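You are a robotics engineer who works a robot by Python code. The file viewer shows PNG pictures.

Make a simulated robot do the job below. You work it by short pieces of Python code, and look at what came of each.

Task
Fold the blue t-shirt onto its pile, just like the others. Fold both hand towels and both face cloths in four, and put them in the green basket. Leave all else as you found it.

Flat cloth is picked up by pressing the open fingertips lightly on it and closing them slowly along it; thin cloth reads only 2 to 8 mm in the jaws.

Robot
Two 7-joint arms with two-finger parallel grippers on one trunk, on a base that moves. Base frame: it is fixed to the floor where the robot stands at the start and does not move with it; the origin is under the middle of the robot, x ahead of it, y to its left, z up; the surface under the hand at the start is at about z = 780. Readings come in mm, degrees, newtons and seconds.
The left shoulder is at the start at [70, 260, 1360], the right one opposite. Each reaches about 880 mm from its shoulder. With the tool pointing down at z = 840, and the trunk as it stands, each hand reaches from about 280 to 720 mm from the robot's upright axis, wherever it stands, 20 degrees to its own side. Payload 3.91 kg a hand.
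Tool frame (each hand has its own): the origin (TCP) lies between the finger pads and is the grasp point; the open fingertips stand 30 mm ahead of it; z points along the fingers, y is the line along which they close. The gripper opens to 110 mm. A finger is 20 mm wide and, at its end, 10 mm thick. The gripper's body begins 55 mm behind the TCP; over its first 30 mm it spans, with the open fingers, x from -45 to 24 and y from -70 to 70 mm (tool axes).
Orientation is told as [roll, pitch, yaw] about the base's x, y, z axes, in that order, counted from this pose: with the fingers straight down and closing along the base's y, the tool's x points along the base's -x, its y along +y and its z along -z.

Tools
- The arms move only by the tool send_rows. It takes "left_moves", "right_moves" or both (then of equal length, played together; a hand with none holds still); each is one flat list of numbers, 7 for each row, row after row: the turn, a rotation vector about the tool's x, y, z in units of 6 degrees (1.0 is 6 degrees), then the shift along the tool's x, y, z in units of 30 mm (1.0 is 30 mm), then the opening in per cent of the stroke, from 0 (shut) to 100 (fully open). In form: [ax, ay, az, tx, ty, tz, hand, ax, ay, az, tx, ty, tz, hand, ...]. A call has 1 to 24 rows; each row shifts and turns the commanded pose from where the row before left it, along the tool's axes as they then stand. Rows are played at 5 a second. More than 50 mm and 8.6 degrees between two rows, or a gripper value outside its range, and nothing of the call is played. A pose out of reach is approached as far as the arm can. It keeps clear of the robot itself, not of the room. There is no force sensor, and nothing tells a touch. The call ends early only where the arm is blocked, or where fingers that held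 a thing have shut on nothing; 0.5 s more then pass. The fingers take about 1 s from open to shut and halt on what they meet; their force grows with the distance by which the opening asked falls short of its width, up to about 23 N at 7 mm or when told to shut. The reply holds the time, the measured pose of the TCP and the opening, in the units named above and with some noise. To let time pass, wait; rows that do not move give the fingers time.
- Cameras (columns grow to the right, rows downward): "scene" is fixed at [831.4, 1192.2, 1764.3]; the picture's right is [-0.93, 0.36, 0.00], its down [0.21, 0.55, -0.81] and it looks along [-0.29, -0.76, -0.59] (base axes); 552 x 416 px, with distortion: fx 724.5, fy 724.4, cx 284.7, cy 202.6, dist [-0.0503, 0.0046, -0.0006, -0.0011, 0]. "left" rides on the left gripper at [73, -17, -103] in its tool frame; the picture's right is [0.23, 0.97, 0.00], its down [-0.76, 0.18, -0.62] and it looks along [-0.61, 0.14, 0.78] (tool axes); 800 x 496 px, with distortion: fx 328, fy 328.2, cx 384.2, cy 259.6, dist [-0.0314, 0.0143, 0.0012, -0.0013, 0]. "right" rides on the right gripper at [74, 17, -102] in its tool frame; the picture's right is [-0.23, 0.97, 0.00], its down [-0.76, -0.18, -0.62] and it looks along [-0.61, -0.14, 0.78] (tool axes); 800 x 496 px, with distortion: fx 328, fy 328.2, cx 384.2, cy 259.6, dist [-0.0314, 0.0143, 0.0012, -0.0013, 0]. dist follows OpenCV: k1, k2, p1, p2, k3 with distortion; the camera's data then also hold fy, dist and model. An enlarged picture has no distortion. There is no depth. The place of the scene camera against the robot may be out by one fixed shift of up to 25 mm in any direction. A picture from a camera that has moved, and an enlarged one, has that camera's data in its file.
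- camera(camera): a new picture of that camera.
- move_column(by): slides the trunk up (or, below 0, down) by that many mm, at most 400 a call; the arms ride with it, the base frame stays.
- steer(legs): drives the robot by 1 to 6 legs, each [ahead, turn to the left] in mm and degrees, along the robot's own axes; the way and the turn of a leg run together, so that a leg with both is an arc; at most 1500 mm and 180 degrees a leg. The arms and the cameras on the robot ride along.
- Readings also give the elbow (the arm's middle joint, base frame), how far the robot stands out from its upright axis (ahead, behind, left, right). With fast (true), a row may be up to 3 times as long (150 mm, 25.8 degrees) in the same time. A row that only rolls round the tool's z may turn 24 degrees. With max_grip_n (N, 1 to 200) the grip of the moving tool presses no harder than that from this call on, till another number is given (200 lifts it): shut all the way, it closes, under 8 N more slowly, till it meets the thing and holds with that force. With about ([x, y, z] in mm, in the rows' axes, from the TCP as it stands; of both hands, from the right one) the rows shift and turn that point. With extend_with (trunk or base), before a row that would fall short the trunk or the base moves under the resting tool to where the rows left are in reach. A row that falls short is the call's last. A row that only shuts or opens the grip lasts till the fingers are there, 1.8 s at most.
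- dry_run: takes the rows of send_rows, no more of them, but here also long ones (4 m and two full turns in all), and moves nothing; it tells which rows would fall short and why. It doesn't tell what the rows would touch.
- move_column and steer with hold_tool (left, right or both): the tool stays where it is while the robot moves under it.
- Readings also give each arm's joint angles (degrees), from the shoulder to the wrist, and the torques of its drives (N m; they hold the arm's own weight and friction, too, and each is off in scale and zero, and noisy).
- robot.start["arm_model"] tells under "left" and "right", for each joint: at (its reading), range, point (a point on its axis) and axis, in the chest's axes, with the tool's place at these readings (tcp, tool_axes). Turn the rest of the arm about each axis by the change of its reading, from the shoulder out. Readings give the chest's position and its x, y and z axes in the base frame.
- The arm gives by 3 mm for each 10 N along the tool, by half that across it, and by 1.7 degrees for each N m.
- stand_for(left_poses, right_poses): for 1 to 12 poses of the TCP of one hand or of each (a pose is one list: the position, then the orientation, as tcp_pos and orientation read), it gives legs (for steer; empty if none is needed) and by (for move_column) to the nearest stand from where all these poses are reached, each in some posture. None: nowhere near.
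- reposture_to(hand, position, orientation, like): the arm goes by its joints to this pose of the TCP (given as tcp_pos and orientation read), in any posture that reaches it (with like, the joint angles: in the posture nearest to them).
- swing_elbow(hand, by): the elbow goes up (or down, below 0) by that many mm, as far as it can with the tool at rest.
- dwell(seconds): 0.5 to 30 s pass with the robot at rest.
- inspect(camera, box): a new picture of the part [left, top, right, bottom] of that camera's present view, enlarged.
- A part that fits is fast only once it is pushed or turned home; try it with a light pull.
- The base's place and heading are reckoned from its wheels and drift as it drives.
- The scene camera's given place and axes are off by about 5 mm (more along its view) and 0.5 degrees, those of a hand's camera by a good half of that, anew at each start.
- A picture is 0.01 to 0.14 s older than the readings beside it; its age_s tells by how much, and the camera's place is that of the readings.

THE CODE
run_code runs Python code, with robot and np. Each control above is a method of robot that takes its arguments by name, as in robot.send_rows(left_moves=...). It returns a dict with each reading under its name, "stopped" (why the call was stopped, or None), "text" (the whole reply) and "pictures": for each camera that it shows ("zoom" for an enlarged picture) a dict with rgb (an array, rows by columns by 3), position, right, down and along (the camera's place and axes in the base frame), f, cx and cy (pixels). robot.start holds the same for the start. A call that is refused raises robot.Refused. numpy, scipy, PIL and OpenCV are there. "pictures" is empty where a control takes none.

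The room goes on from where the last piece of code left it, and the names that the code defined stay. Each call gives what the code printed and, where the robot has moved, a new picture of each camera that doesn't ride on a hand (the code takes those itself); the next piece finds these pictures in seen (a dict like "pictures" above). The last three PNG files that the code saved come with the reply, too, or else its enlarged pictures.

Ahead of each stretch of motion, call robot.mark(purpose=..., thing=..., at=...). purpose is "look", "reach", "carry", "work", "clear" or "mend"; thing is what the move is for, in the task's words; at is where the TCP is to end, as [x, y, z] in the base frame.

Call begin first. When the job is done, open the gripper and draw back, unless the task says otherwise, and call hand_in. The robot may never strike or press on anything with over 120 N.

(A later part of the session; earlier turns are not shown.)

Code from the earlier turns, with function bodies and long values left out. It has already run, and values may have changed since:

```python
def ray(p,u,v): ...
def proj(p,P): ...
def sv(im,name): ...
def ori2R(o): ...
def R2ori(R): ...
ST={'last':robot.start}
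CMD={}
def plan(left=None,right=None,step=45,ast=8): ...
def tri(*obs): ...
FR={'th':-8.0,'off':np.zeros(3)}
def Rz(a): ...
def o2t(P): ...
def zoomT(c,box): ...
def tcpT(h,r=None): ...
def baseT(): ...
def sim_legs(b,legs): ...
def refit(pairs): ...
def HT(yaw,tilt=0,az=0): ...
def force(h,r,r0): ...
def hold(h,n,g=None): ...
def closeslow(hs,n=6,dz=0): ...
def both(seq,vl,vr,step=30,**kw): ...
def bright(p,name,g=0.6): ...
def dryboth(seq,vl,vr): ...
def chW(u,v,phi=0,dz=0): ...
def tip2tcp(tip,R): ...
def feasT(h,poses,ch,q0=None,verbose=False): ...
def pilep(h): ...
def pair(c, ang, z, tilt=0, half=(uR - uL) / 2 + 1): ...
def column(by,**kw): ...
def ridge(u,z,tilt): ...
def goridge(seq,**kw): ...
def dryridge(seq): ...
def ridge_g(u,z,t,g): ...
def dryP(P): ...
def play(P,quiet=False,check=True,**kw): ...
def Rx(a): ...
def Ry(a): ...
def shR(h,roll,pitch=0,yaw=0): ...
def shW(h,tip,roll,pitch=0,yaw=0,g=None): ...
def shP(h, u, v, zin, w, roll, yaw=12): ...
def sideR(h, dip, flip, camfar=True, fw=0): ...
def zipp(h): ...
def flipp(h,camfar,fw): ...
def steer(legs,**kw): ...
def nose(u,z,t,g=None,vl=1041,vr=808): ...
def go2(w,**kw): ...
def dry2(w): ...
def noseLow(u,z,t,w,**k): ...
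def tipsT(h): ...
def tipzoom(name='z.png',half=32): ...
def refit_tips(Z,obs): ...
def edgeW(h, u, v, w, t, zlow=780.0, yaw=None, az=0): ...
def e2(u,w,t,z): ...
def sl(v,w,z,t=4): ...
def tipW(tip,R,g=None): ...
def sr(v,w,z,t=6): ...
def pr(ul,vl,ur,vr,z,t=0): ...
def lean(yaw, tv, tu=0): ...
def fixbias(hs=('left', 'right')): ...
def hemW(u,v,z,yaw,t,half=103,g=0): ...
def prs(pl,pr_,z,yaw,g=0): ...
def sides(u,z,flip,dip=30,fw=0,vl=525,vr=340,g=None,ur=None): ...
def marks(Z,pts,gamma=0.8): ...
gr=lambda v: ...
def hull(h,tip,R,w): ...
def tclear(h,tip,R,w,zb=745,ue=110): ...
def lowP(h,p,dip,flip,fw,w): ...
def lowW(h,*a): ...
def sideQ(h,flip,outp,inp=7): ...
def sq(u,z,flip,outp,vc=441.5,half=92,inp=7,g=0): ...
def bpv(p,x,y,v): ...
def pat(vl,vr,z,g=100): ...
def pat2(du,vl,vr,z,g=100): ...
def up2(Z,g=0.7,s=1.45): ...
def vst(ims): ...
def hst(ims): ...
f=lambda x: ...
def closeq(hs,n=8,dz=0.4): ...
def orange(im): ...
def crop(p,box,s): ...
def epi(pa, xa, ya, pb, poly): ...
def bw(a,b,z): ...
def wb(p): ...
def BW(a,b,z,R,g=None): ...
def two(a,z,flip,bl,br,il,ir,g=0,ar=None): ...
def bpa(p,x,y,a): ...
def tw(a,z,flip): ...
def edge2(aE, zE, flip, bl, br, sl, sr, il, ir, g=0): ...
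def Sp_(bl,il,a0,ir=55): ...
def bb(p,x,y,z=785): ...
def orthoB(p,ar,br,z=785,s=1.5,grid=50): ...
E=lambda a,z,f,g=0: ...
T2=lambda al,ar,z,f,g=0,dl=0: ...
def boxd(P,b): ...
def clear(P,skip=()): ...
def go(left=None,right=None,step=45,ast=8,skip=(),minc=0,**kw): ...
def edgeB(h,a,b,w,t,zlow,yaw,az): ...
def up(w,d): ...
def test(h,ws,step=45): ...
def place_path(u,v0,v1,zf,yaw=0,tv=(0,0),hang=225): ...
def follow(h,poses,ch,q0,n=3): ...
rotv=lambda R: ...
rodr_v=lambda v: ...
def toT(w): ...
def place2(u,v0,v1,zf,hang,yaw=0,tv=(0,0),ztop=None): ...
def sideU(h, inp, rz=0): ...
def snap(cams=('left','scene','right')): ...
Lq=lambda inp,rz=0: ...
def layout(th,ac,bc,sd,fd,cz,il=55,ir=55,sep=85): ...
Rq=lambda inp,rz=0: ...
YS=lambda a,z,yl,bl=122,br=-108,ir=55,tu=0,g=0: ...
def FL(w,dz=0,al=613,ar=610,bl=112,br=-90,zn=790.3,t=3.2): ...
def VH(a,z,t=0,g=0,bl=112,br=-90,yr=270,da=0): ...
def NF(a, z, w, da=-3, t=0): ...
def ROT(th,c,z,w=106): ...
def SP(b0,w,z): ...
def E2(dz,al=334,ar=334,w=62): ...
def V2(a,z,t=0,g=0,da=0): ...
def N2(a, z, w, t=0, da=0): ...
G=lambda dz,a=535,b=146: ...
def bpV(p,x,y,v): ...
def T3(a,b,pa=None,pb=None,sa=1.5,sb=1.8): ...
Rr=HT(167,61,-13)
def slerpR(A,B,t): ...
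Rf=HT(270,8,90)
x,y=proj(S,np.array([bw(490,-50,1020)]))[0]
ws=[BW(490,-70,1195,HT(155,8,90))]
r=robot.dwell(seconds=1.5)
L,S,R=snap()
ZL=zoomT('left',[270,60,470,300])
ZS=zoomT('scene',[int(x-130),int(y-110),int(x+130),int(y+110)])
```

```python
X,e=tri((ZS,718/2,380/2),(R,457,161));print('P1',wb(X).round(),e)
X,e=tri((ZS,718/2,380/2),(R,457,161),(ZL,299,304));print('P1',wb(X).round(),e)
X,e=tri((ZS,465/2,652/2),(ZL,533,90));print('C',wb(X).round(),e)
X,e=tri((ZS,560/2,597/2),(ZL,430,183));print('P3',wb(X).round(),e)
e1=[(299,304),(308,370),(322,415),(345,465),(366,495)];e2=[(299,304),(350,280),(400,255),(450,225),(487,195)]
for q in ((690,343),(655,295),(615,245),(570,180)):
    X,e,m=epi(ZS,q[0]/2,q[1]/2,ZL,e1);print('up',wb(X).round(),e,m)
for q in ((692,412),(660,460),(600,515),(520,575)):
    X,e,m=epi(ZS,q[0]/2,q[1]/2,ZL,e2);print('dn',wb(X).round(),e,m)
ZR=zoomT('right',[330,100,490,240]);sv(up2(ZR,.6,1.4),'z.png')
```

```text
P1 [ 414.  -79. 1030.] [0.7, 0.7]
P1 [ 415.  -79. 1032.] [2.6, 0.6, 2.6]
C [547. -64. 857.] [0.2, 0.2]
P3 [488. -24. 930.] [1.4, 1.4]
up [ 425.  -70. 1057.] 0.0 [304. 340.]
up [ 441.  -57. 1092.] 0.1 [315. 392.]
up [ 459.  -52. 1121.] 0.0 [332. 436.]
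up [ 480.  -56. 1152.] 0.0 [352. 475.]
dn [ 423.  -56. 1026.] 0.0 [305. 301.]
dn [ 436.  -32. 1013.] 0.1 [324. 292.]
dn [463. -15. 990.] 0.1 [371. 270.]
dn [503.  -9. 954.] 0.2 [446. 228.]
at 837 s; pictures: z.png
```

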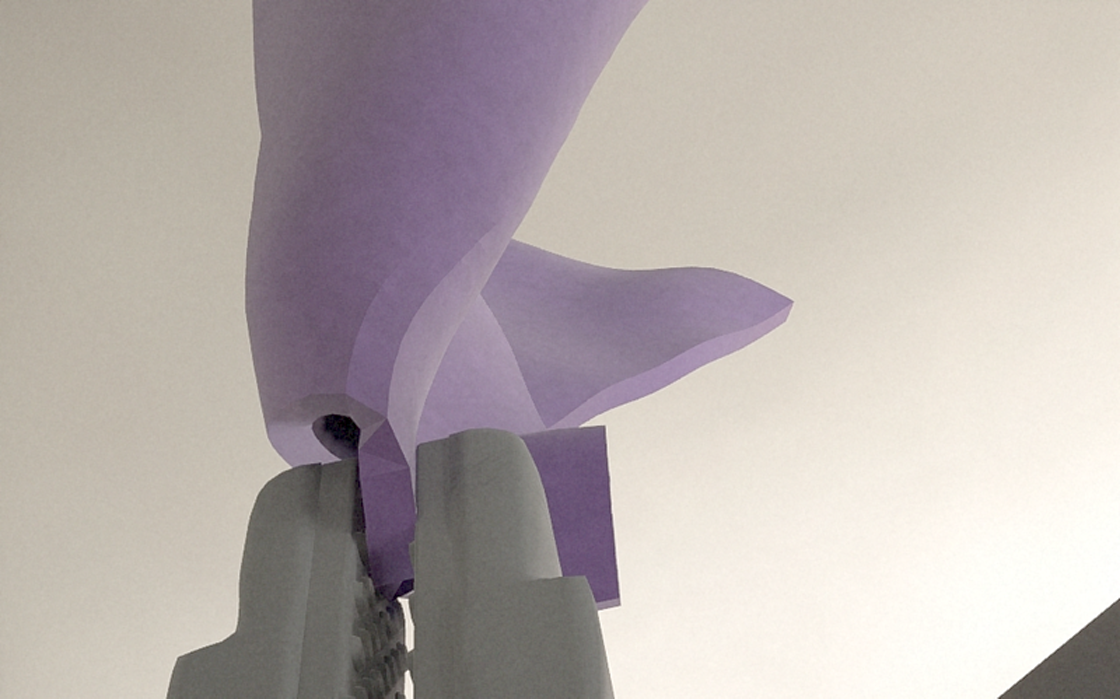

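```python
def roll_rows(h,deg,per=17):
    n=int(np.ceil(abs(deg)/per));p,Rm,g=CMD[h]
    return {h:[[p.copy(),Rm@Rz(deg*k/n),g] for k in range(1,n+1)]}
P=roll_rows('right',135)
print(R2ori(Rz(-FR['th']-baseT()[2])@P['right'][-1][1]))
r=play(P)
r=robot.dwell(seconds=1.5);ST['last']=r
L,S,R=snap()
ZL=zoomT('left',[270,60,470,300]);sv(hst([up2(ZL,.6,1),up2(R,.6,1)]),'b.png')
ZS=zoomT('scene',[int(x-130),int(y-110),int(x+130),int(y+110)]);sv(up2(ZS,0.6,2),'z.png')
```

```text
[ 7.5 -2.7 19.8]
  left [571.5 552.9 969.6] [  -0.2  -69.9 -109.4] open 56.1 q [  80   66 -116   94  -10   52   49] tq [14.2  3.   4.2 -0.2  1.2  0.3  0.2]
  right [ 460.2  186.7 1224. ] [ 7.5 -2.3  0.1] open 4.1 q [ 127   15 -104   98  -72   36  158] tq [19.6  1.7  7.  -5.   0.5  0.2  0.1]
  t 839.3 base [ 24.  423.9 -19.9] chest z 1266.9 stopped: None
at 846 s; pictures: scene, b.png, z.png
```

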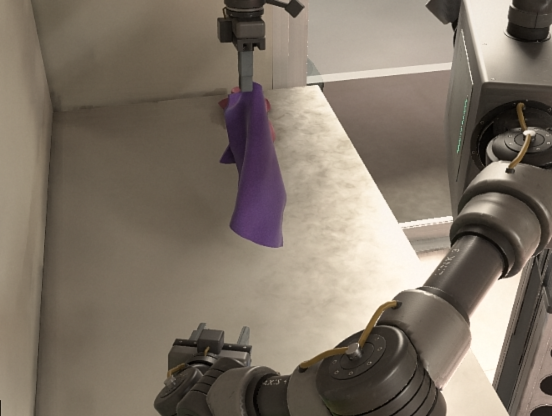

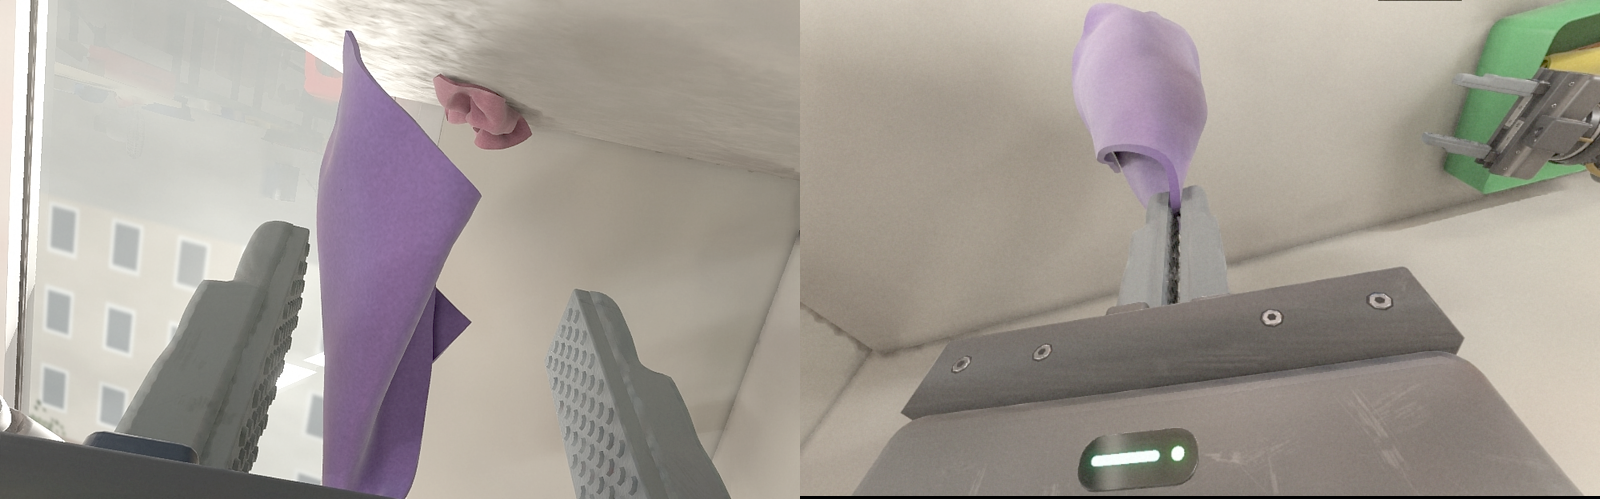

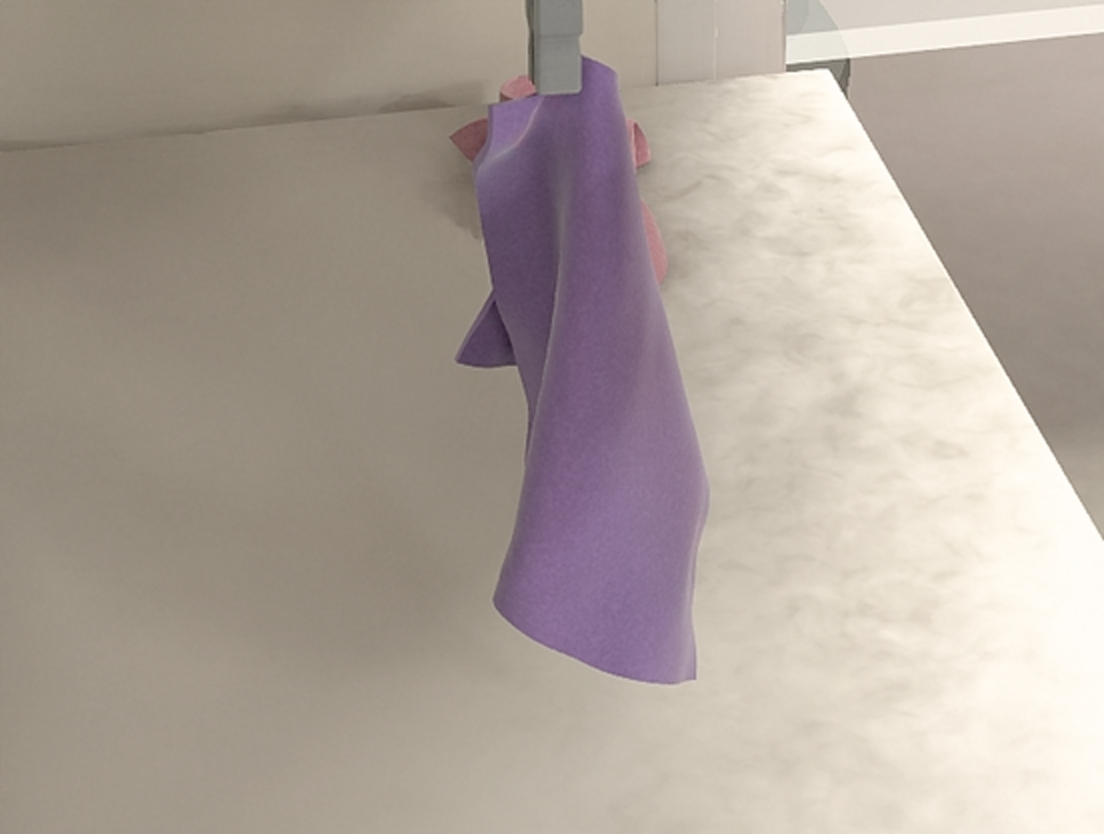

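```python
ZL=zoomT('left',[340,160,440,270]);ZS2=zoomT('scene',[200,120,270,200])
sv(hst([up2(ZL,.6,1),up2(ZS2,.55,1.2)]),'b.png')
X,e=tri((ZS,456/2,360/2),(zoomT('left',[270,60,470,300]),471,321));print('P1',wb(X).round(),e)
```

```text
P1 [ 549.  -95. 1022.] [0.3, 0.3]
at 846 s; pictures: b.png
```

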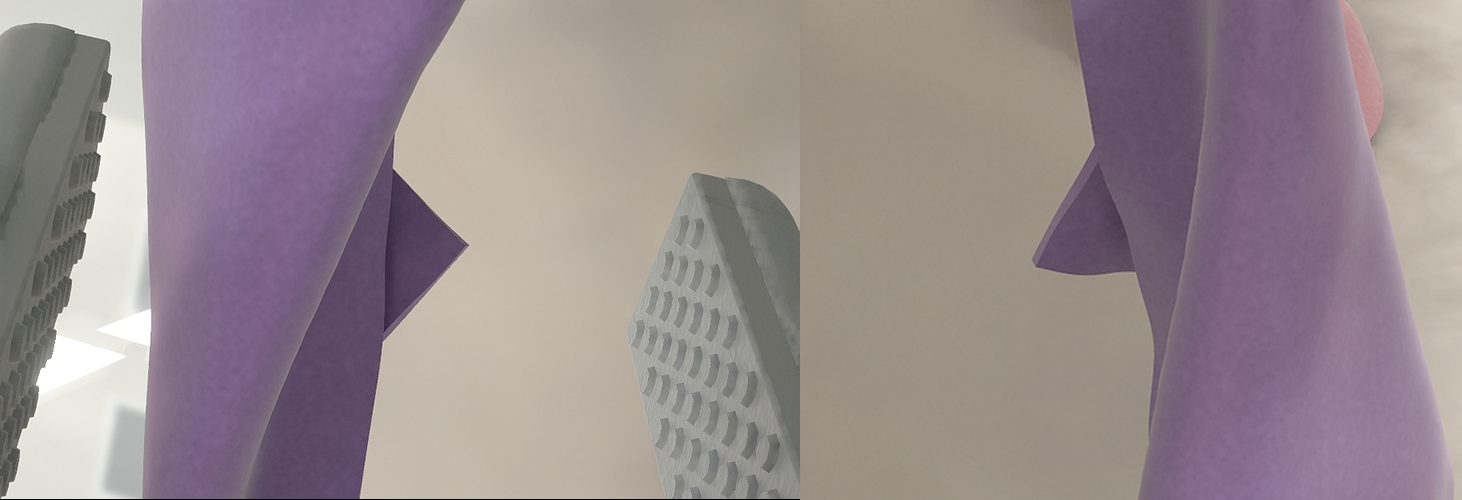

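```python
def Zs(x,y): return (x-800)/1.2,y/1.2
X,e=tri((ZS2,*Zs(1034,262)),(ZL,468,244));P1=wb(X);print('P1',P1.round(),e)
up_=[(468,244),(425,297),(384,341),(340,390)];dn_=[(468,244),(430,208),(394,170),(350,125)]
for q in ((1055,220),(1075,183),(1096,147)):
    X,e,m=epi(ZS2,*Zs(*q),ZL,up_);v=wb(X)-P1;print('up',v.round(),(v/np.linalg.norm(v)).round(2),e,m)
for q in ((1070,273),(1100,274),(1135,271)):
    X,e,m=epi(ZS2,*Zs(*q),ZL,dn_);v=wb(X)-P1;print('dn',v.round(),(v/np.linalg.norm(v)).round(2),e,m)
```

```text
P1 [ 550.  -95. 1022.] [0.6, 0.6]
up [-9.  3. 18.] [-0.4  0.1  0.9] 0.0 [432. 288.]
up [-16.   1.  30.] [-0.5  0.   0.9] 0.0 [406. 317.]
up [-22.   0.  43.] [-0.5  0.   0.9] 0.0 [380. 345.]
dn [-11.  -5.  -7.] [-0.8 -0.4 -0.5] 0.1 [440. 217.]
dn [-18. -12. -11.] [-0.7 -0.5 -0.5] 0.0 [420. 197.]
dn [-27. -24. -16.] [-0.7 -0.6 -0.4] 0.1 [397. 173.]
at 846 s; pictures: none, as the robot has not moved
```

```python
def relR(h): return Rz(-FR['th']-baseT()[2])@CMD[h][1]
def reltip(h): return wb(o2t(CMD[h][0]))+30*relR(h)[:,2]
Rr0=relR('right');print(reltip('right'))
Rl=Rz(20)@sideQ('left',90,0,8);print(Rl[:,2],Rl[:,1])
pl=np.array([520,-12,1035.])-110*Rl[:,2]
l=[BW(*pl,Rl,45)];rr=[BW(*reltip('right'),Rz(85)@Rr0)]
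robot.mark(purpose='reach',thing='purple face cloth',at=BW(520,-35,1035,Rl)[0].tolist())
r=go(l,rr,ast=7)
r=robot.dwell(seconds=1.0);ST['last']=r
L,S,R=snap()
ZL=zoomT('left',[240,40,540,300]);sv(hst([up2(ZL,.6,1),up2(R,.6,1)]),'b.png')
ZS=zoomT('scene',[int(x-130),int(y-110),int(x+130),int(y+110)]);sv(up2(ZS,0.6,2),'z.png')
```

```text
[ 490.  -70. 1195.]
[ 0.3 -0.9 -0.1] [0.9 0.3 0. ]
  left [ 509.4  373.1 1053.9] [ -2.2 -82.2 -87.6] open 50.0 q [  70   57 -103  123   10    4   64] tq [13.6  4.4  4.7  2.3  2.   0.2  0.2]
  right [ 465.1  189.2 1224.1] [ 7.8 -2.8 84.9] open 4.1 q [ 135    4 -121   90  -63   53   69] tq [19.2  2.3  5.5 -6.1  0.1  0.4 -0. ]
  t 849.6 base [ 24.  423.9 -19.9] chest z 1266.4 stopped: None
at 855 s; pictures: scene, b.png, z.png
```

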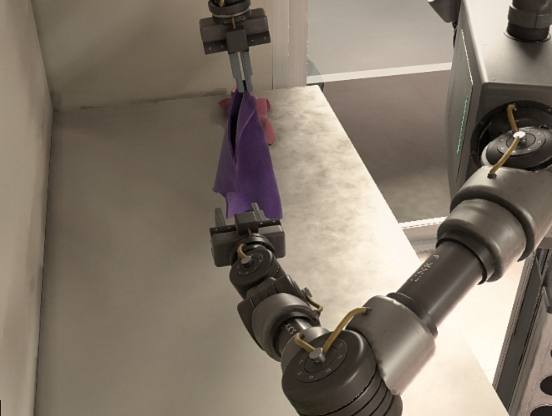

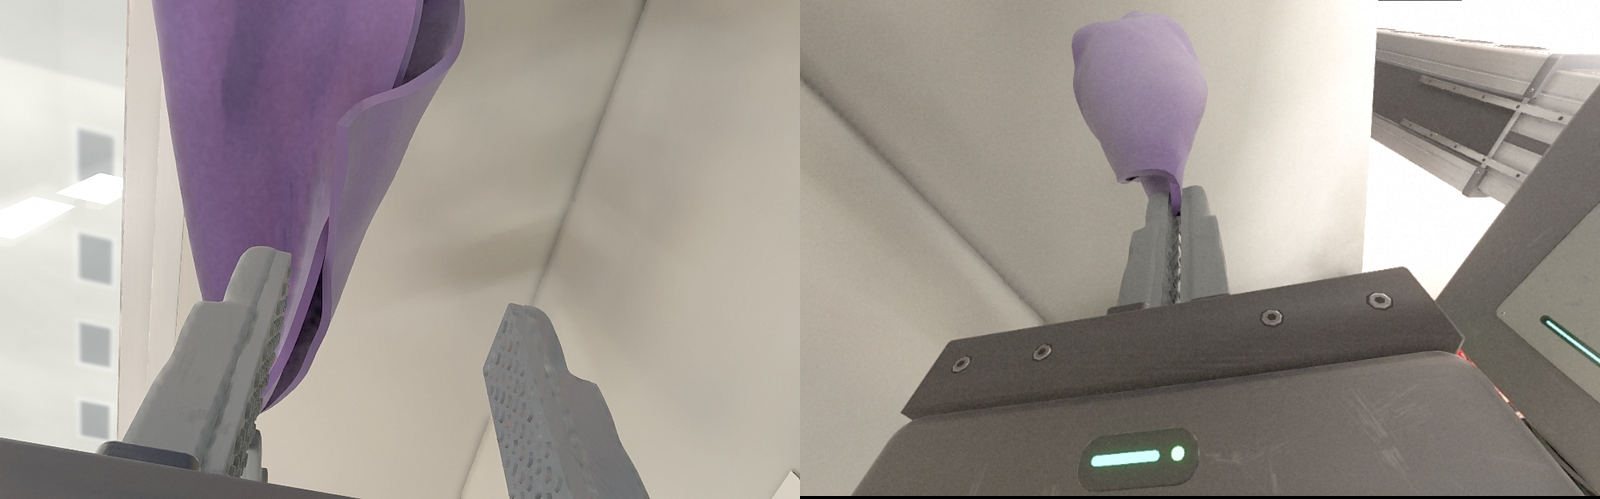

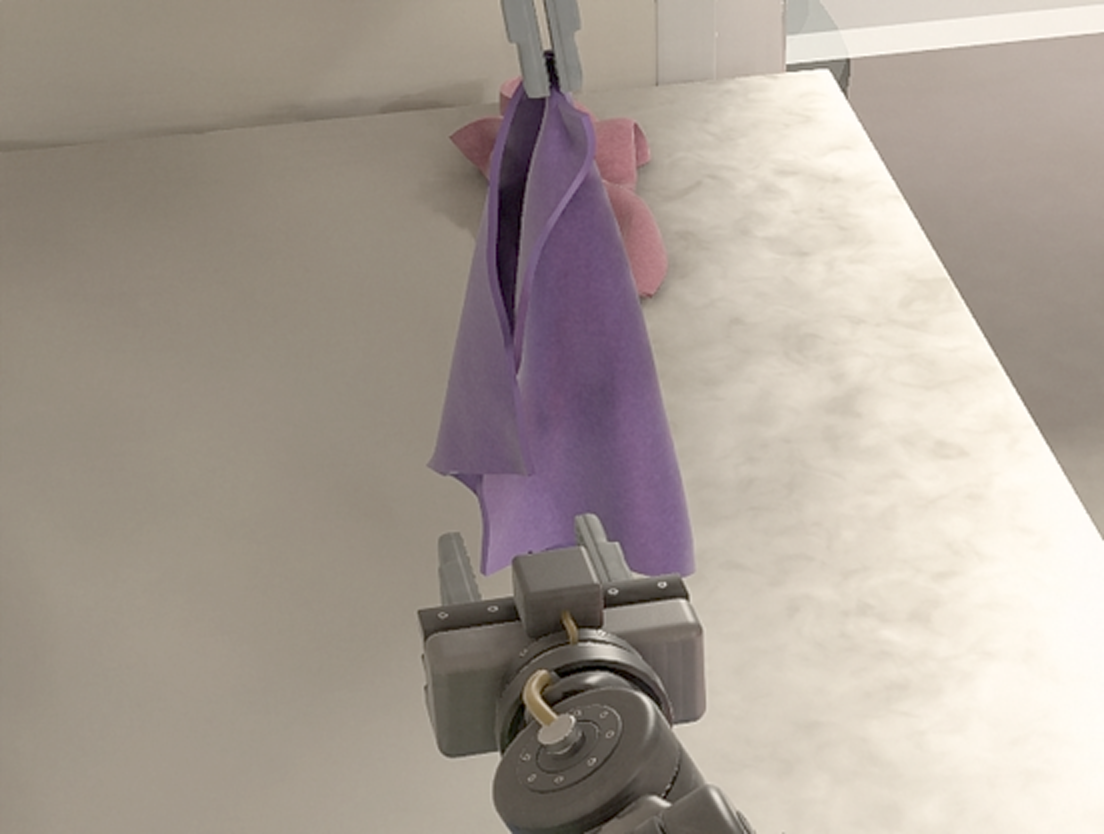

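```python
X,e=tri((ZS,529/2,473/2),(ZL,342,123));P1=wb(X);print('P1',P1.round(),e)
upL=[(342,123),(337,170),(333,215),(332,260),(328,300),(318,340),(300,385),(275,405)]
dnL=[(342,123),(365,102),(400,92),(435,70),(452,40),(456,0)]
for q in ((523,440),(518,405),(512,370),(502,320),(493,260)):
    X,e,m=epi(ZS,q[0]/2,q[1]/2,ZL,upL);v=wb(X)-P1;print('up',v.round(),(v/np.linalg.norm(v)).round(2),e,m)
for q in ((500,474),(470,474),(445,472),(430,465)):
    X,e,m=epi(ZS,q[0]/2,q[1]/2,ZL,dnL);v=wb(X)-P1;print('dn',v.round(),(v/np.linalg.norm(v)).round(2),e,m)
p3L=[(328,205),(318,245),(305,285),(290,330),(275,370)]
for q in ((519,365),(522,320),(530,270),(548,225)):
    X,e,m=epi(ZS,q[0]/2,q[1]/2,ZL,p3L);v=wb(X)-P1;print('p3',v.round(),e,m)
Za=zoomT('left',[300,30,430,230]);Zb=zoomT('scene',[205,120,275,220]);sv(hst([up2(Za,.55,1.1),up2(Zb,.55,1.3)]),'b.png')
```

```text
P1 [ 495.   -3. 1021.] [0.0, 0.0]
up [ 4. -9. 12.] [ 0.2 -0.6  0.8] 0.0 [338. 158.]
up [ 1. 17. 50.] [0.  0.3 0.9] 0.0 [330. 283.]
up [ 4.  8. 63.] [0.1 0.1 1. ] 0.0 [326. 308.]
up [ 12. -14.  76.] [ 0.1 -0.2  1. ] 0.0 [323. 318.]
up [ 19. -35.  96.] [ 0.2 -0.3  0.9] 0.0 [318. 340.]
dn [ 16. -11. -10.] [ 0.7 -0.5 -0.4] 0.1 [382.  97.]
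dn [ 34. -21. -18.] [ 0.8 -0.5 -0.4] 0.1 [419.  80.]
dn [ 51. -38. -31.] [ 0.7 -0.5 -0.4] 0.1 [447.  49.]
dn [ 65. -70. -50.] [ 0.6 -0.7 -0.5] 0.5 [456.   0.]
p3 [  7. -22.  47.] 0.0 [319. 242.]
p3 [  5. -25.  70.] 0.0 [302. 292.]
p3 [ -0. -25.  98.] 0.0 [282. 352.]
p3 [ -2. -37. 114.] 4.5 [275. 370.]
at 855 s; pictures: b.png
```

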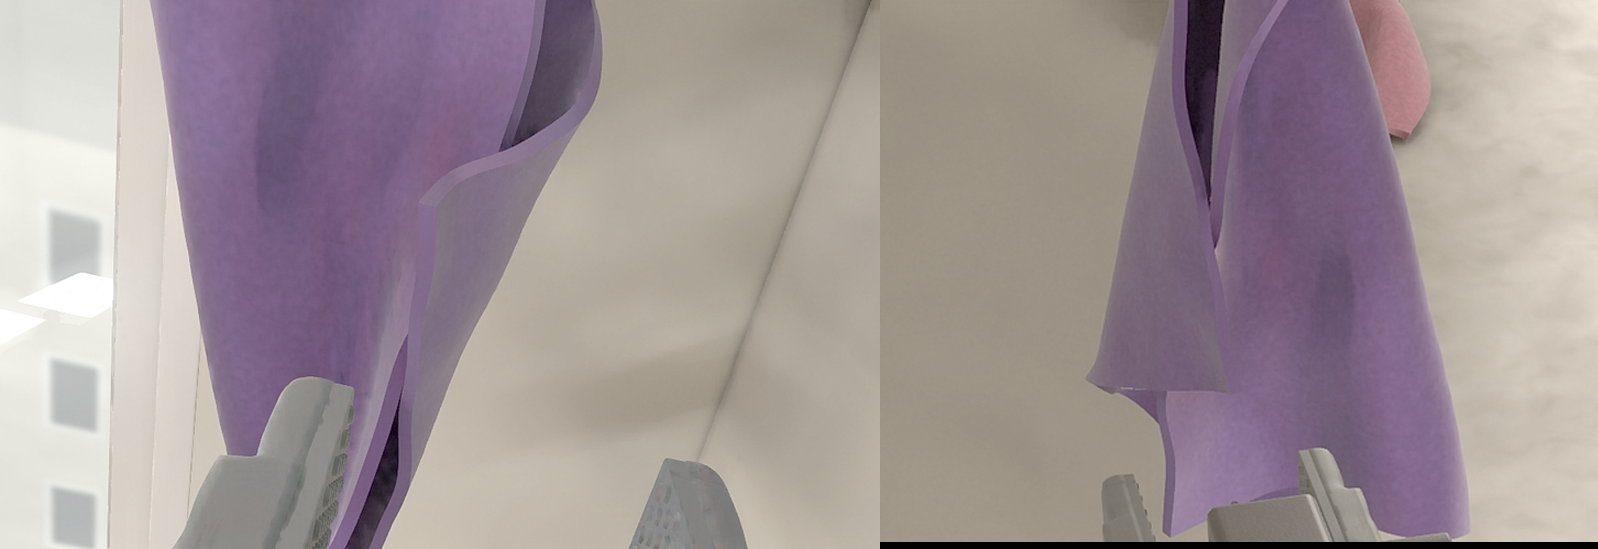

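```python
for rz,inp in ((46,0),(40,0),(46,6),(35,0)):
    Rl=Rz(rz)@sideQ('left',90,0,inp);tg=np.array([517,-23,1026.])
    ws=[BW(*(tg-65*Rl[:,2]),Rl,30),BW(*tg,Rl,30)]
    print(rz,inp,test('left',ws))
```

```text
46 0 ok
40 0 ok
46 6 ok
35 0 ok
at 855 s; pictures: scene
```

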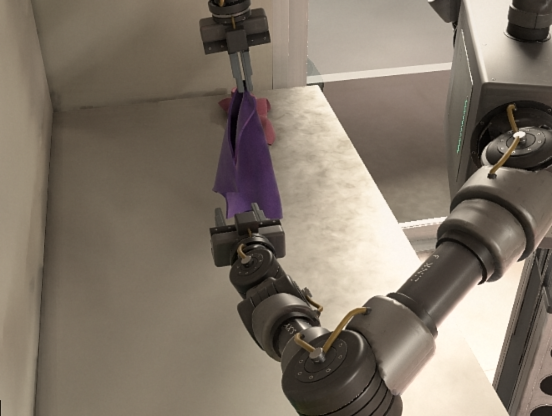

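```python
Rl=Rz(46)@sideQ('left',90,0,0);tg=np.array([517,-23,1026.])
r=go([BW(*(tg-75*Rl[:,2]+[0,0,4]),Rl,32),BW(*(tg-42*Rl[:,2]),Rl,30)],step=35)
L,S,R=snap()
ZL=zoomT('left',[270,60,500,290]);ZS=zoomT('scene',[200,125,290,235]);sv(hst([up2(ZL,.55,1.1),up2(ZS,.55,1.3)]),'b.png')
```

```text
left [ 472.   289.9 1026. ] [-127.6  -89.7   63.7] open 32.0 q [ 45  35 -98 126  46 -28  30] tq [13.   3.7  3.5  4.5  0.9  0.5  0.3]
  right [ 465.1  189.3 1224.1] [ 7.8 -2.8 84.8] open 4.1 q [ 135    4 -122   90  -63   53   69] tq [20.2  2.9  5.4 -5.6  0.2  0.3  0.1]
  t 857.1 base [ 24.  423.9 -19.9] chest z 1265.8 stopped: None
at 859 s; pictures: scene, b.png
```

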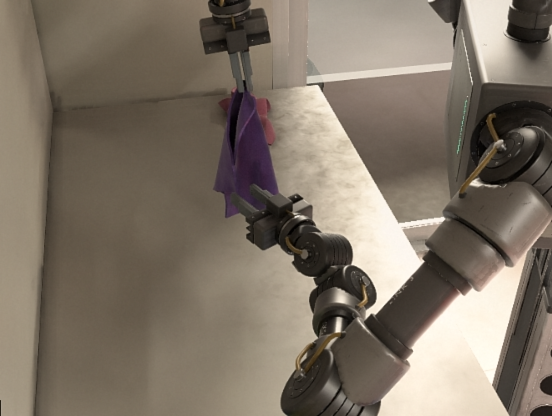

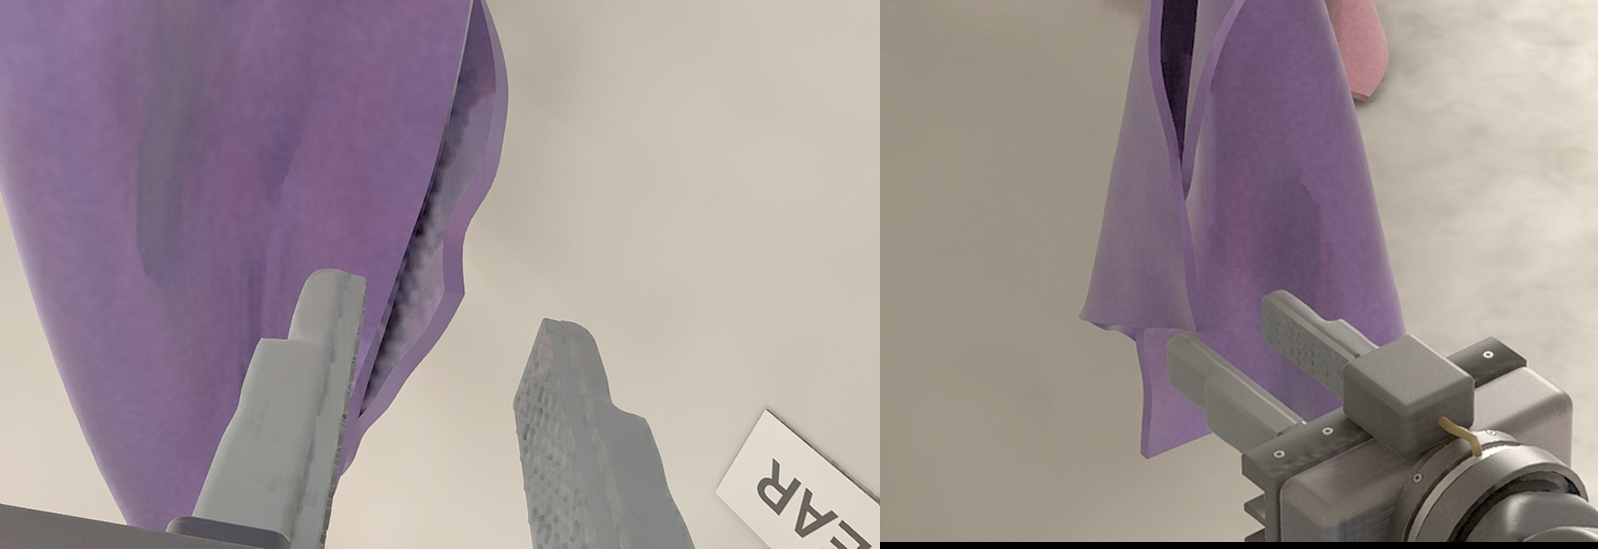

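```python
def inTool(h,X):
    Rt=Rz(-FR['th'])@ori2R(ST['last'][h+'_orientation']);return (Rt.T@(X-tcpT(h))-[0,0,30]).round()
X,e=tri((ZL,453/1.1,293/1.1),(ZS,(1197-880)/1.3,330/1.3));print('P1',wb(X).round(),inTool('left',X),e)
X,e=tri((ZL,453/1.1,293/1.1),(Za,427/1.1,204/1.1));print('P1',wb(X).round(),inTool('left',X),e)
sc=lambda pts,s=1.1:[(a/s,b/s) for a,b in pts]
upA=sc([(427,204),(423,250),(419,300),(412,350),(410,400),(406,470),(398,500),(378,548)])
for q in ((445,320),(425,355),(395,392),(370,420)):
    X,e,m=epi(ZL,q[0]/1.1,q[1]/1.1,Za,upA);print('up',inTool('left',X),e,m*1.1)
dnA=sc([(427,204),(450,180),(480,165),(530,145),(575,115),(593,80),(594,30)])
for q in ((453,265),(455,235),(470,200),(490,160),(500,100)):
    X,e,m=epi(ZL,q[0]/1.1,q[1]/1.1,Za,dnA);print('dn',inTool('left',X),e,m*1.1)
p3A=sc([(540,0),(528,70),(507,145),(440,215),(410,260),(400,340),(380,410),(360,480),(340,540)])
for q in ((455,80),(435,160),(412,240),(390,320),(370,380)):
    X,e,m=epi(ZL,q[0]/1.1,q[1]/1.1,Za,p3A);print('p3',inTool('left',X),e,m*1.1)
```

```text
P1 [ 499.   -2. 1021.] [ 5.  1. 13.] [0.6, 0.6]
P1 [ 495.   -0. 1020.] [6. 0. 9.] [0.8, 0.8]
up [ 1. -0.  9.] 0.0 [425.7 225.5]
up [-11.  -1.  14.] 0.1 [421.3 272.8]
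up [-28.  -5.  24.] 0.0 [414.7 333.3]
up [-45.  -9.  36.] 0.0 [410.3 385. ]
dn [ 9.  0. 15.] 0.0 [444.4 185.9]
dn [12. -1. 24.] 0.1 [460.9 174.9]
dn [16.  2. 34.] 0.1 [490.6 160.6]
dn [21.  5. 48.] 0.0 [530.2 145.2]
dn [30.  7. 70.] 0.0 [569.8 118.8]
p3 [33. -6. 62.] 0.1 [521.4  92.4]
p3 [16. -6. 56.] 0.1 [496.1 156.2]
p3 [ 4. -8. 37.] 0.0 [451.  203.5]
p3 [-10. -10.  24.] 0.1 [411.4 258.5]
p3 [-29. -11.  28.] 0.1 [401.5 326.7]
at 859 s; pictures: none, as the robot has not moved
```

```python
t0=reltip('left')
TL=lambda x,y,z,g: BW(*(t0+Rl@np.array([x,y,z])),Rl,g)
r=go([TL(5,2,6,23),TL(6,4,22,22),TL(7,7.5,32,21),TL(7,8,43,21)],step=14)
L,S,R=snap()
ZL2=zoomT('left',[270,60,500,290]);ZS=zoomT('scene',[200,125,290,235]);sv(hst([up2(ZL2,.55,1.1),up2(ZS,.55,1.3)]),'b.png')
```

```text
left [ 497.5  254.9 1018.4] [-130.2  -89.7   66.3] open 24.1 q [ 48  31 -97 118  41 -28  36] tq [14.7  2.5  3.8  4.2  1.2  0.4  0.2]
  right [ 465.1  189.  1224. ] [ 7.8 -2.8 84.8] open 4.1 q [ 135    4 -122   90  -63   53   69] tq [19.9  3.6  5.8 -5.7  0.2  0.3  0.1]
  t 860.8 base [ 24.  423.9 -19.9] chest z 1265.8 stopped: None
at 862 s; pictures: scene, b.png
```

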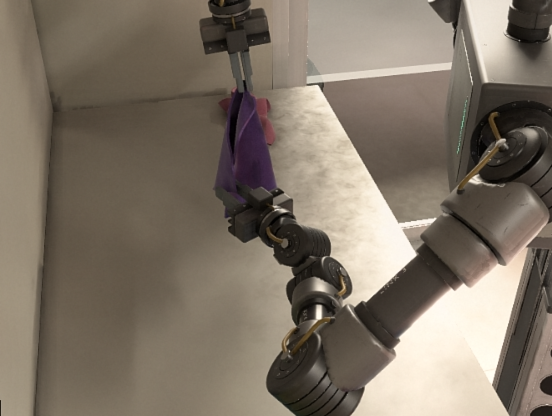

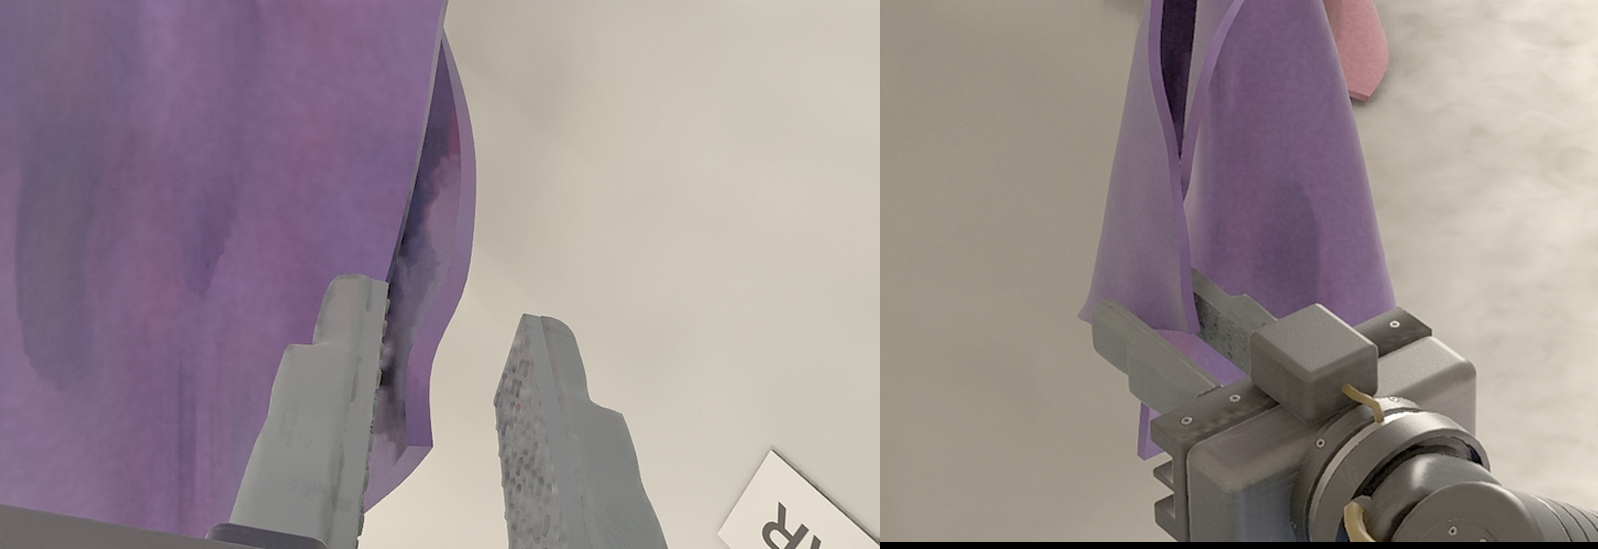

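```python
r=go([TL(7,6,43,10),TL(7,4,43,0),TL(7,4,43,0)],step=14)
L,S,R=snap()
ZL2=zoomT('left',[270,60,500,290]);ZS=zoomT('scene',[200,125,290,235]);sv(hst([up2(ZL2,.55,1.1),up2(ZS,.55,1.3)]),'b.png')
print(reltip('left'),reltip('right'),relR('right').round(2))
```

```text
left [ 494.   252.8 1018.7] [-129.9  -89.7   65.9] open 3.1 q [ 47  30 -96 118  42 -28  36] tq [13.9  1.4  4.   4.   1.3  0.4  0.2]
  right [ 465.2  189.1 1224. ] [ 7.8 -2.8 84.8] open 4.1 q [ 135    4 -122   90  -63   53   69] tq [19.4  3.   5.6 -5.6  0.1  0.3  0. ]
  t 862.4 base [ 24.  423.9 -19.9] chest z 1265.8 stopped: None
[ 520.5  -20.8 1019. ] [ 490.  -70. 1195.] [[ 0.3 -1.  -0.1]
 [-1.  -0.3  0. ]
 [-0.1  0.1 -1. ]]
at 864 s; pictures: scene, b.png
```

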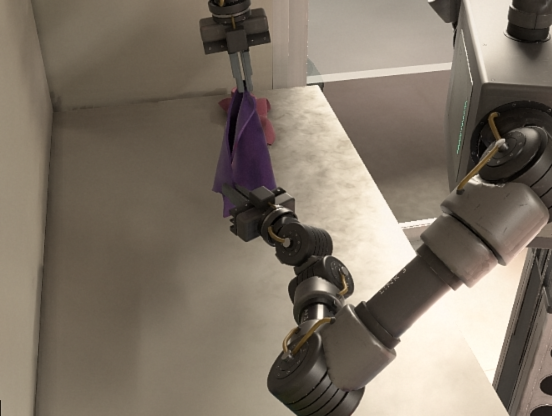

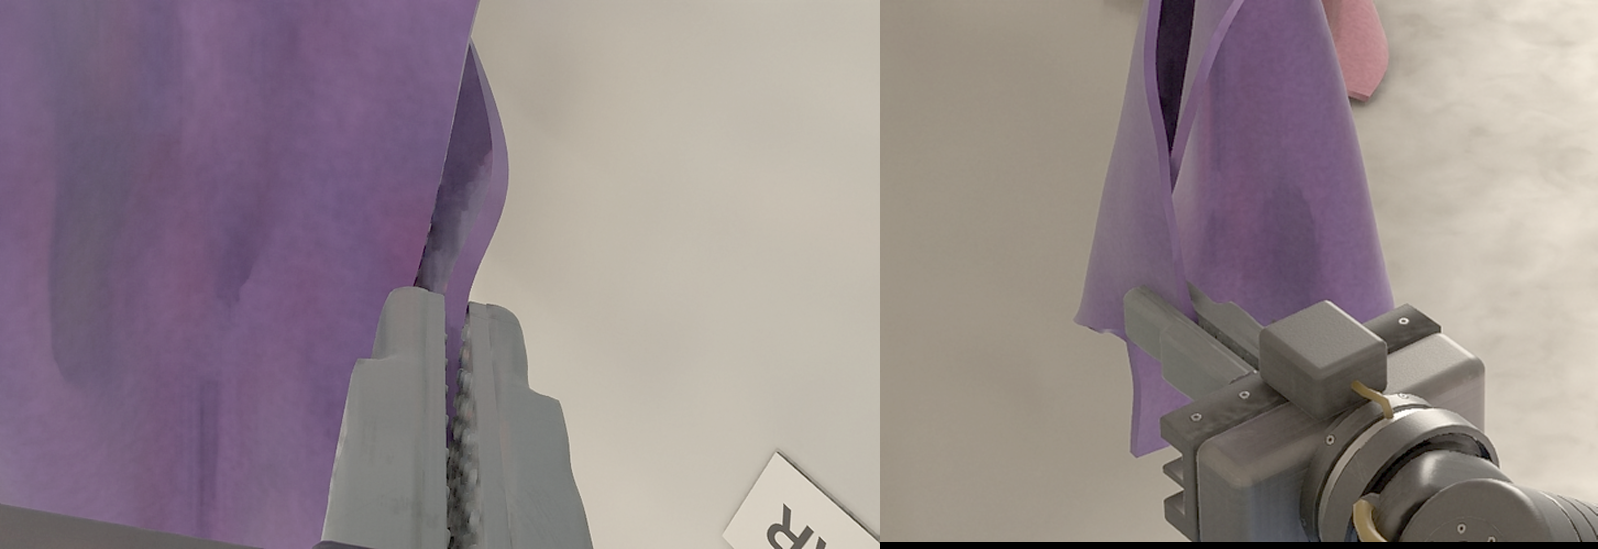

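```python
l=[BW(525,15,1040,Rz(33)@sideQ('left',90,0,18),0),BW(558,90,1072,Rz(15)@sideQ('left',90,0,42)),BW(600,168,1085,sideQ('left',90,0,65))]
rr=[BW(510,-65,1170,HT(160,5,175),0),BW(552,-55,1135,HT(215,3,-130)),BW(600,-40,1105,HT(270,8,-90))]
P=plan(l,rr,45,8.4);print(len(P['left']),dryP(P))
robot.mark(purpose='work',thing='purple face cloth',at=l[-1][0].tolist())
r=go(l,rr,ast=8.4)
r=robot.dwell(seconds=1.0);ST['last']=r
L,S,R=snap()
sv(hst([up2(L,.6,1),up2(R,.6,1)]),'b.png')
x,y=proj(S,np.array([bw(600,60,970)]))[0];print(x,y)
ZS=zoomT('scene',[max(0,int(x-130)),int(y-110),int(x+130),int(y+110)]);sv(up2(ZS,0.6,2),'z.png')
```

```text
21 (True, 'every row is in reach')
  left [ 650.8  389.3 1111.9] [   0.   -25.1 -109.9] open 3.1 q [ 114   30 -118   86  -52   34   65] tq [20.9 -2.   4.6 -3.6  0.9 -0.1  0.2]
  right [ 576.2  186.4 1133.8] [   0.    -8.2 -109.7] open 4.1 q [ 121  -15 -136   61  -66   49 -109] tq [23.5  5.2  3.2 -6.1  0.1  0.   0. ]
  t 868.7 base [ 24.  423.9 -19.9] chest z 1266.3 stopped: None
176.43209331415642 230.94934758770071
at 876 s; pictures: scene, b.png, z.png
```

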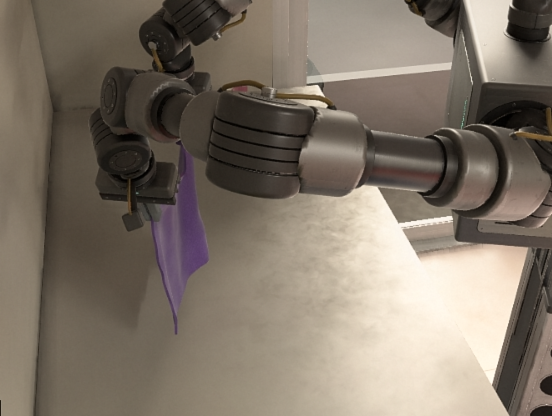

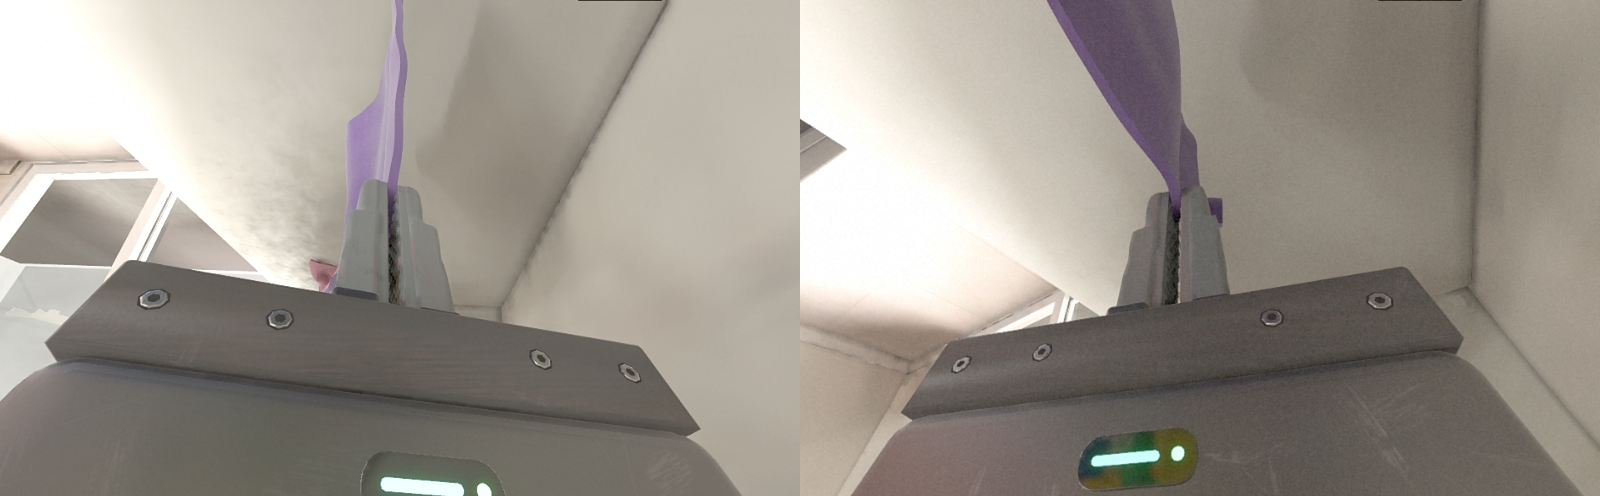

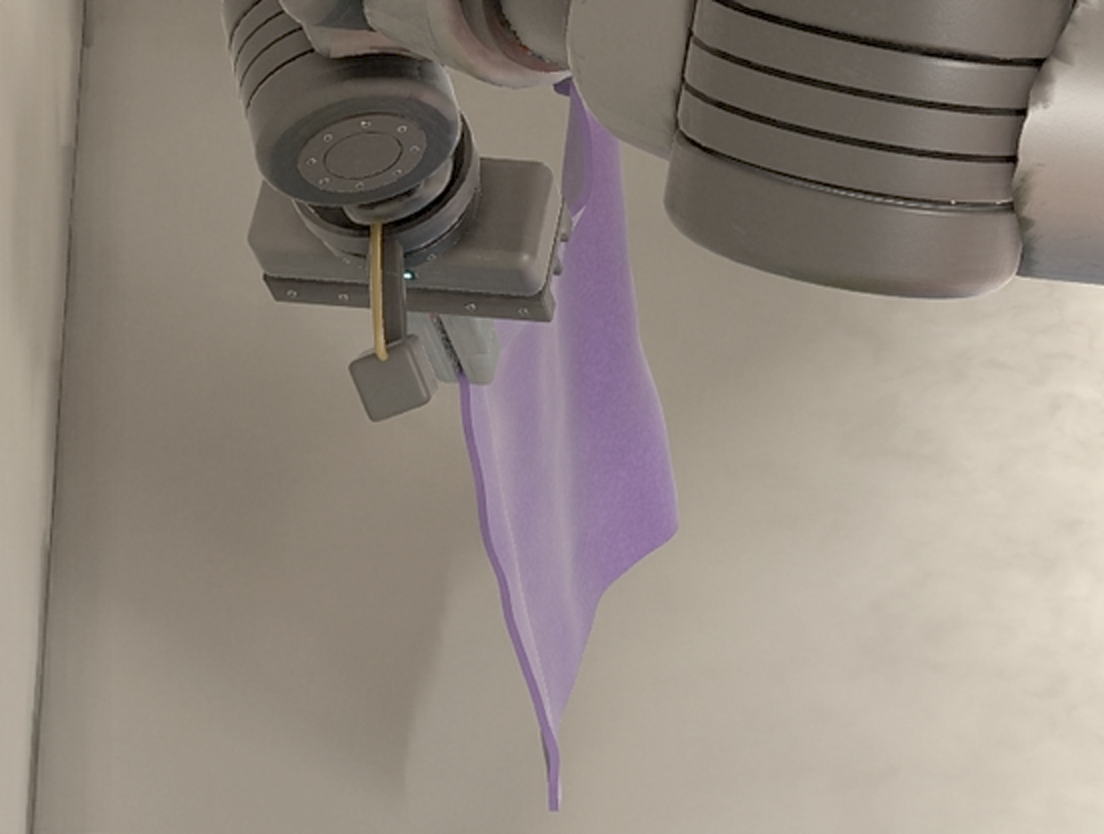

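```python
X,e=tri((ZS,677/2,533/2),(L,349,123));print('P3',wb(X).round(),e)
def bpB(p,x,y,axis,val):
    o,d=ray(p,x,y);o2=wb(o);d2=Rz(-baseT()[2])@d;return (o2+d2*(val-o2[axis])/d2[axis]).round()
print('C',[bpB(ZS,555/2,810/2,1,b) for b in (170,185,200)])
print('top edge in R',[bpB(R,255,0,2,z) for z in (1110,1100,1090)],[bpB(R,300,85,2,z) for z in (1110,1100)],[bpB(R,345,145,2,z) for z in (1110,1100)])
print('P2',bpB(R,422,222,2,1105),bpB(R,422,222,2,1095))
ZR=zoomT('right',[230,0,450,240]);ZL=zoomT('left',[310,0,470,240]);sv(hst([up2(ZL,.55,1),up2(ZR,.55,1)]),'b.png')
```

```text
P3 [567. -21. 833.] [0.9, 0.9]
C [array([587., 170., 821.]), array([582., 185., 838.]), array([577., 200., 854.])]
top edge in R [array([ 586.,   45., 1110.]), array([ 583.,   45., 1100.]), array([ 580.,   44., 1090.])] [array([ 590.,   21., 1110.]), array([ 587.,   19., 1100.])] [array([ 597.,   -3., 1110.]), array([ 595.,   -7., 1100.])]
P2 [ 620.  -52. 1105.] [ 620.  -61. 1095.]
at 878 s; pictures: b.png
```

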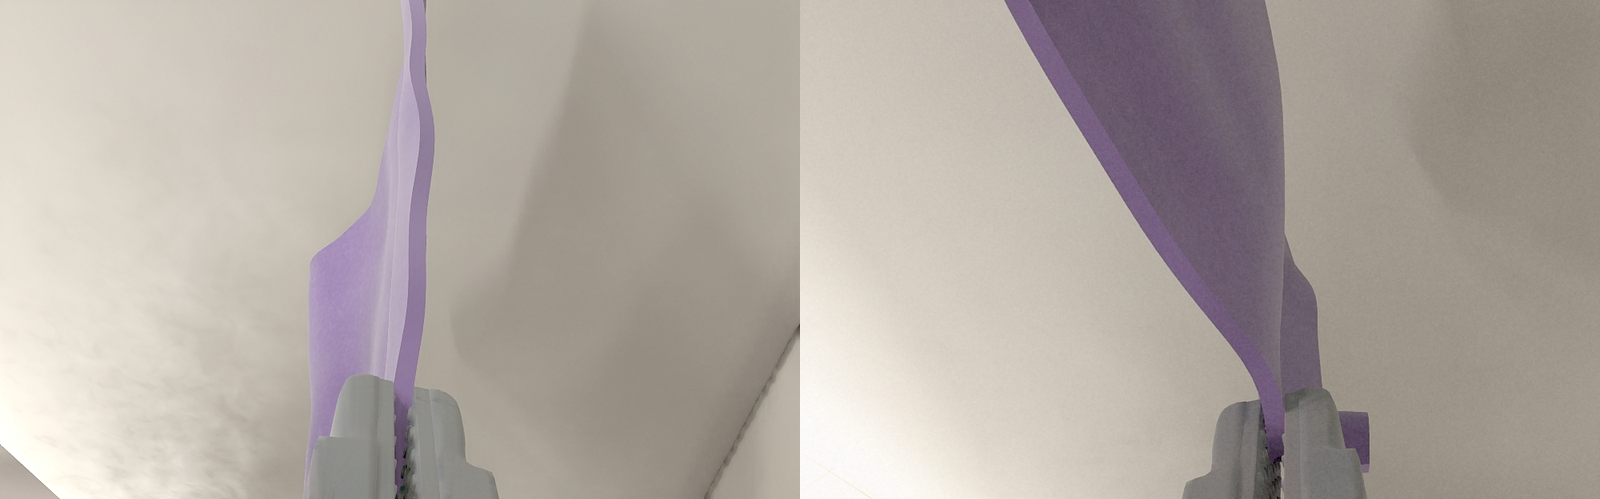

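```python
def SF(a,z,back=0,bl=160,br=-56,lr=20,dzr=18,dar=0,g=0,il=65):
    # z: left tips; back: fingers lean toward the robot
    return BW(a,bl,z,Ry(back)@sideQ('left',90,0,il),g),BW(a+dar,br,z+dzr,Ry(back)@HT(270,lr,-90),g)
print((Ry(20)@HT(0))[:,2])
for lr,bl,br in ((20,160,-56),(25,145,-71),(15,170,-46)):
    k=dict(lr=lr,bl=bl,br=br)
    seq=[SF(575,1055,**k),SF(545,1024,**k),SF(480,962,**k),SF(395,880,**k),SF(440,885,5,**k),SF(490,862,12,**k),SF(525,820,20,dzr=10,dar=14,**k),SF(533,795,25,dzr=3,dar=18,**k)]
    P=plan([a for a,b in seq],[b for a,b in seq],40);ok,t=dryP(P);print(lr,len(P['left']),t[:260],clear(P))
```

```text
[-0.3  0.  -0.9]
20 17 right hand would fall short: row 16, 17 (row 16: joint 2, 5 at its end (1 is at the shoulder); short by 38.0 mm and 4.0 degrees; the last pose is in reach with the trunk moved by -50.0 mm; with extend_with the robot looks for a place from which the rows are in {}
25 18 right hand would fall short: row 16, 17, 18 (row 16: joint 2, 5 at its end (1 is at the shoulder); short by 13.0 mm and 1.0 degrees; the last pose is in reach with the trunk moved by -50.0 mm; with extend_with the robot looks for a place from which the rows ar {}
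15 17 right hand would fall short: row 16, 17 (row 16: joint 2, 3 at its end (1 is at the shoulder); short by 25.0 mm and 3.0 degrees; the last pose is in reach with the trunk moved by -50.0 mm; with extend_with the robot looks for a place from which the rows are in {}
at 878 s; pictures: scene
```

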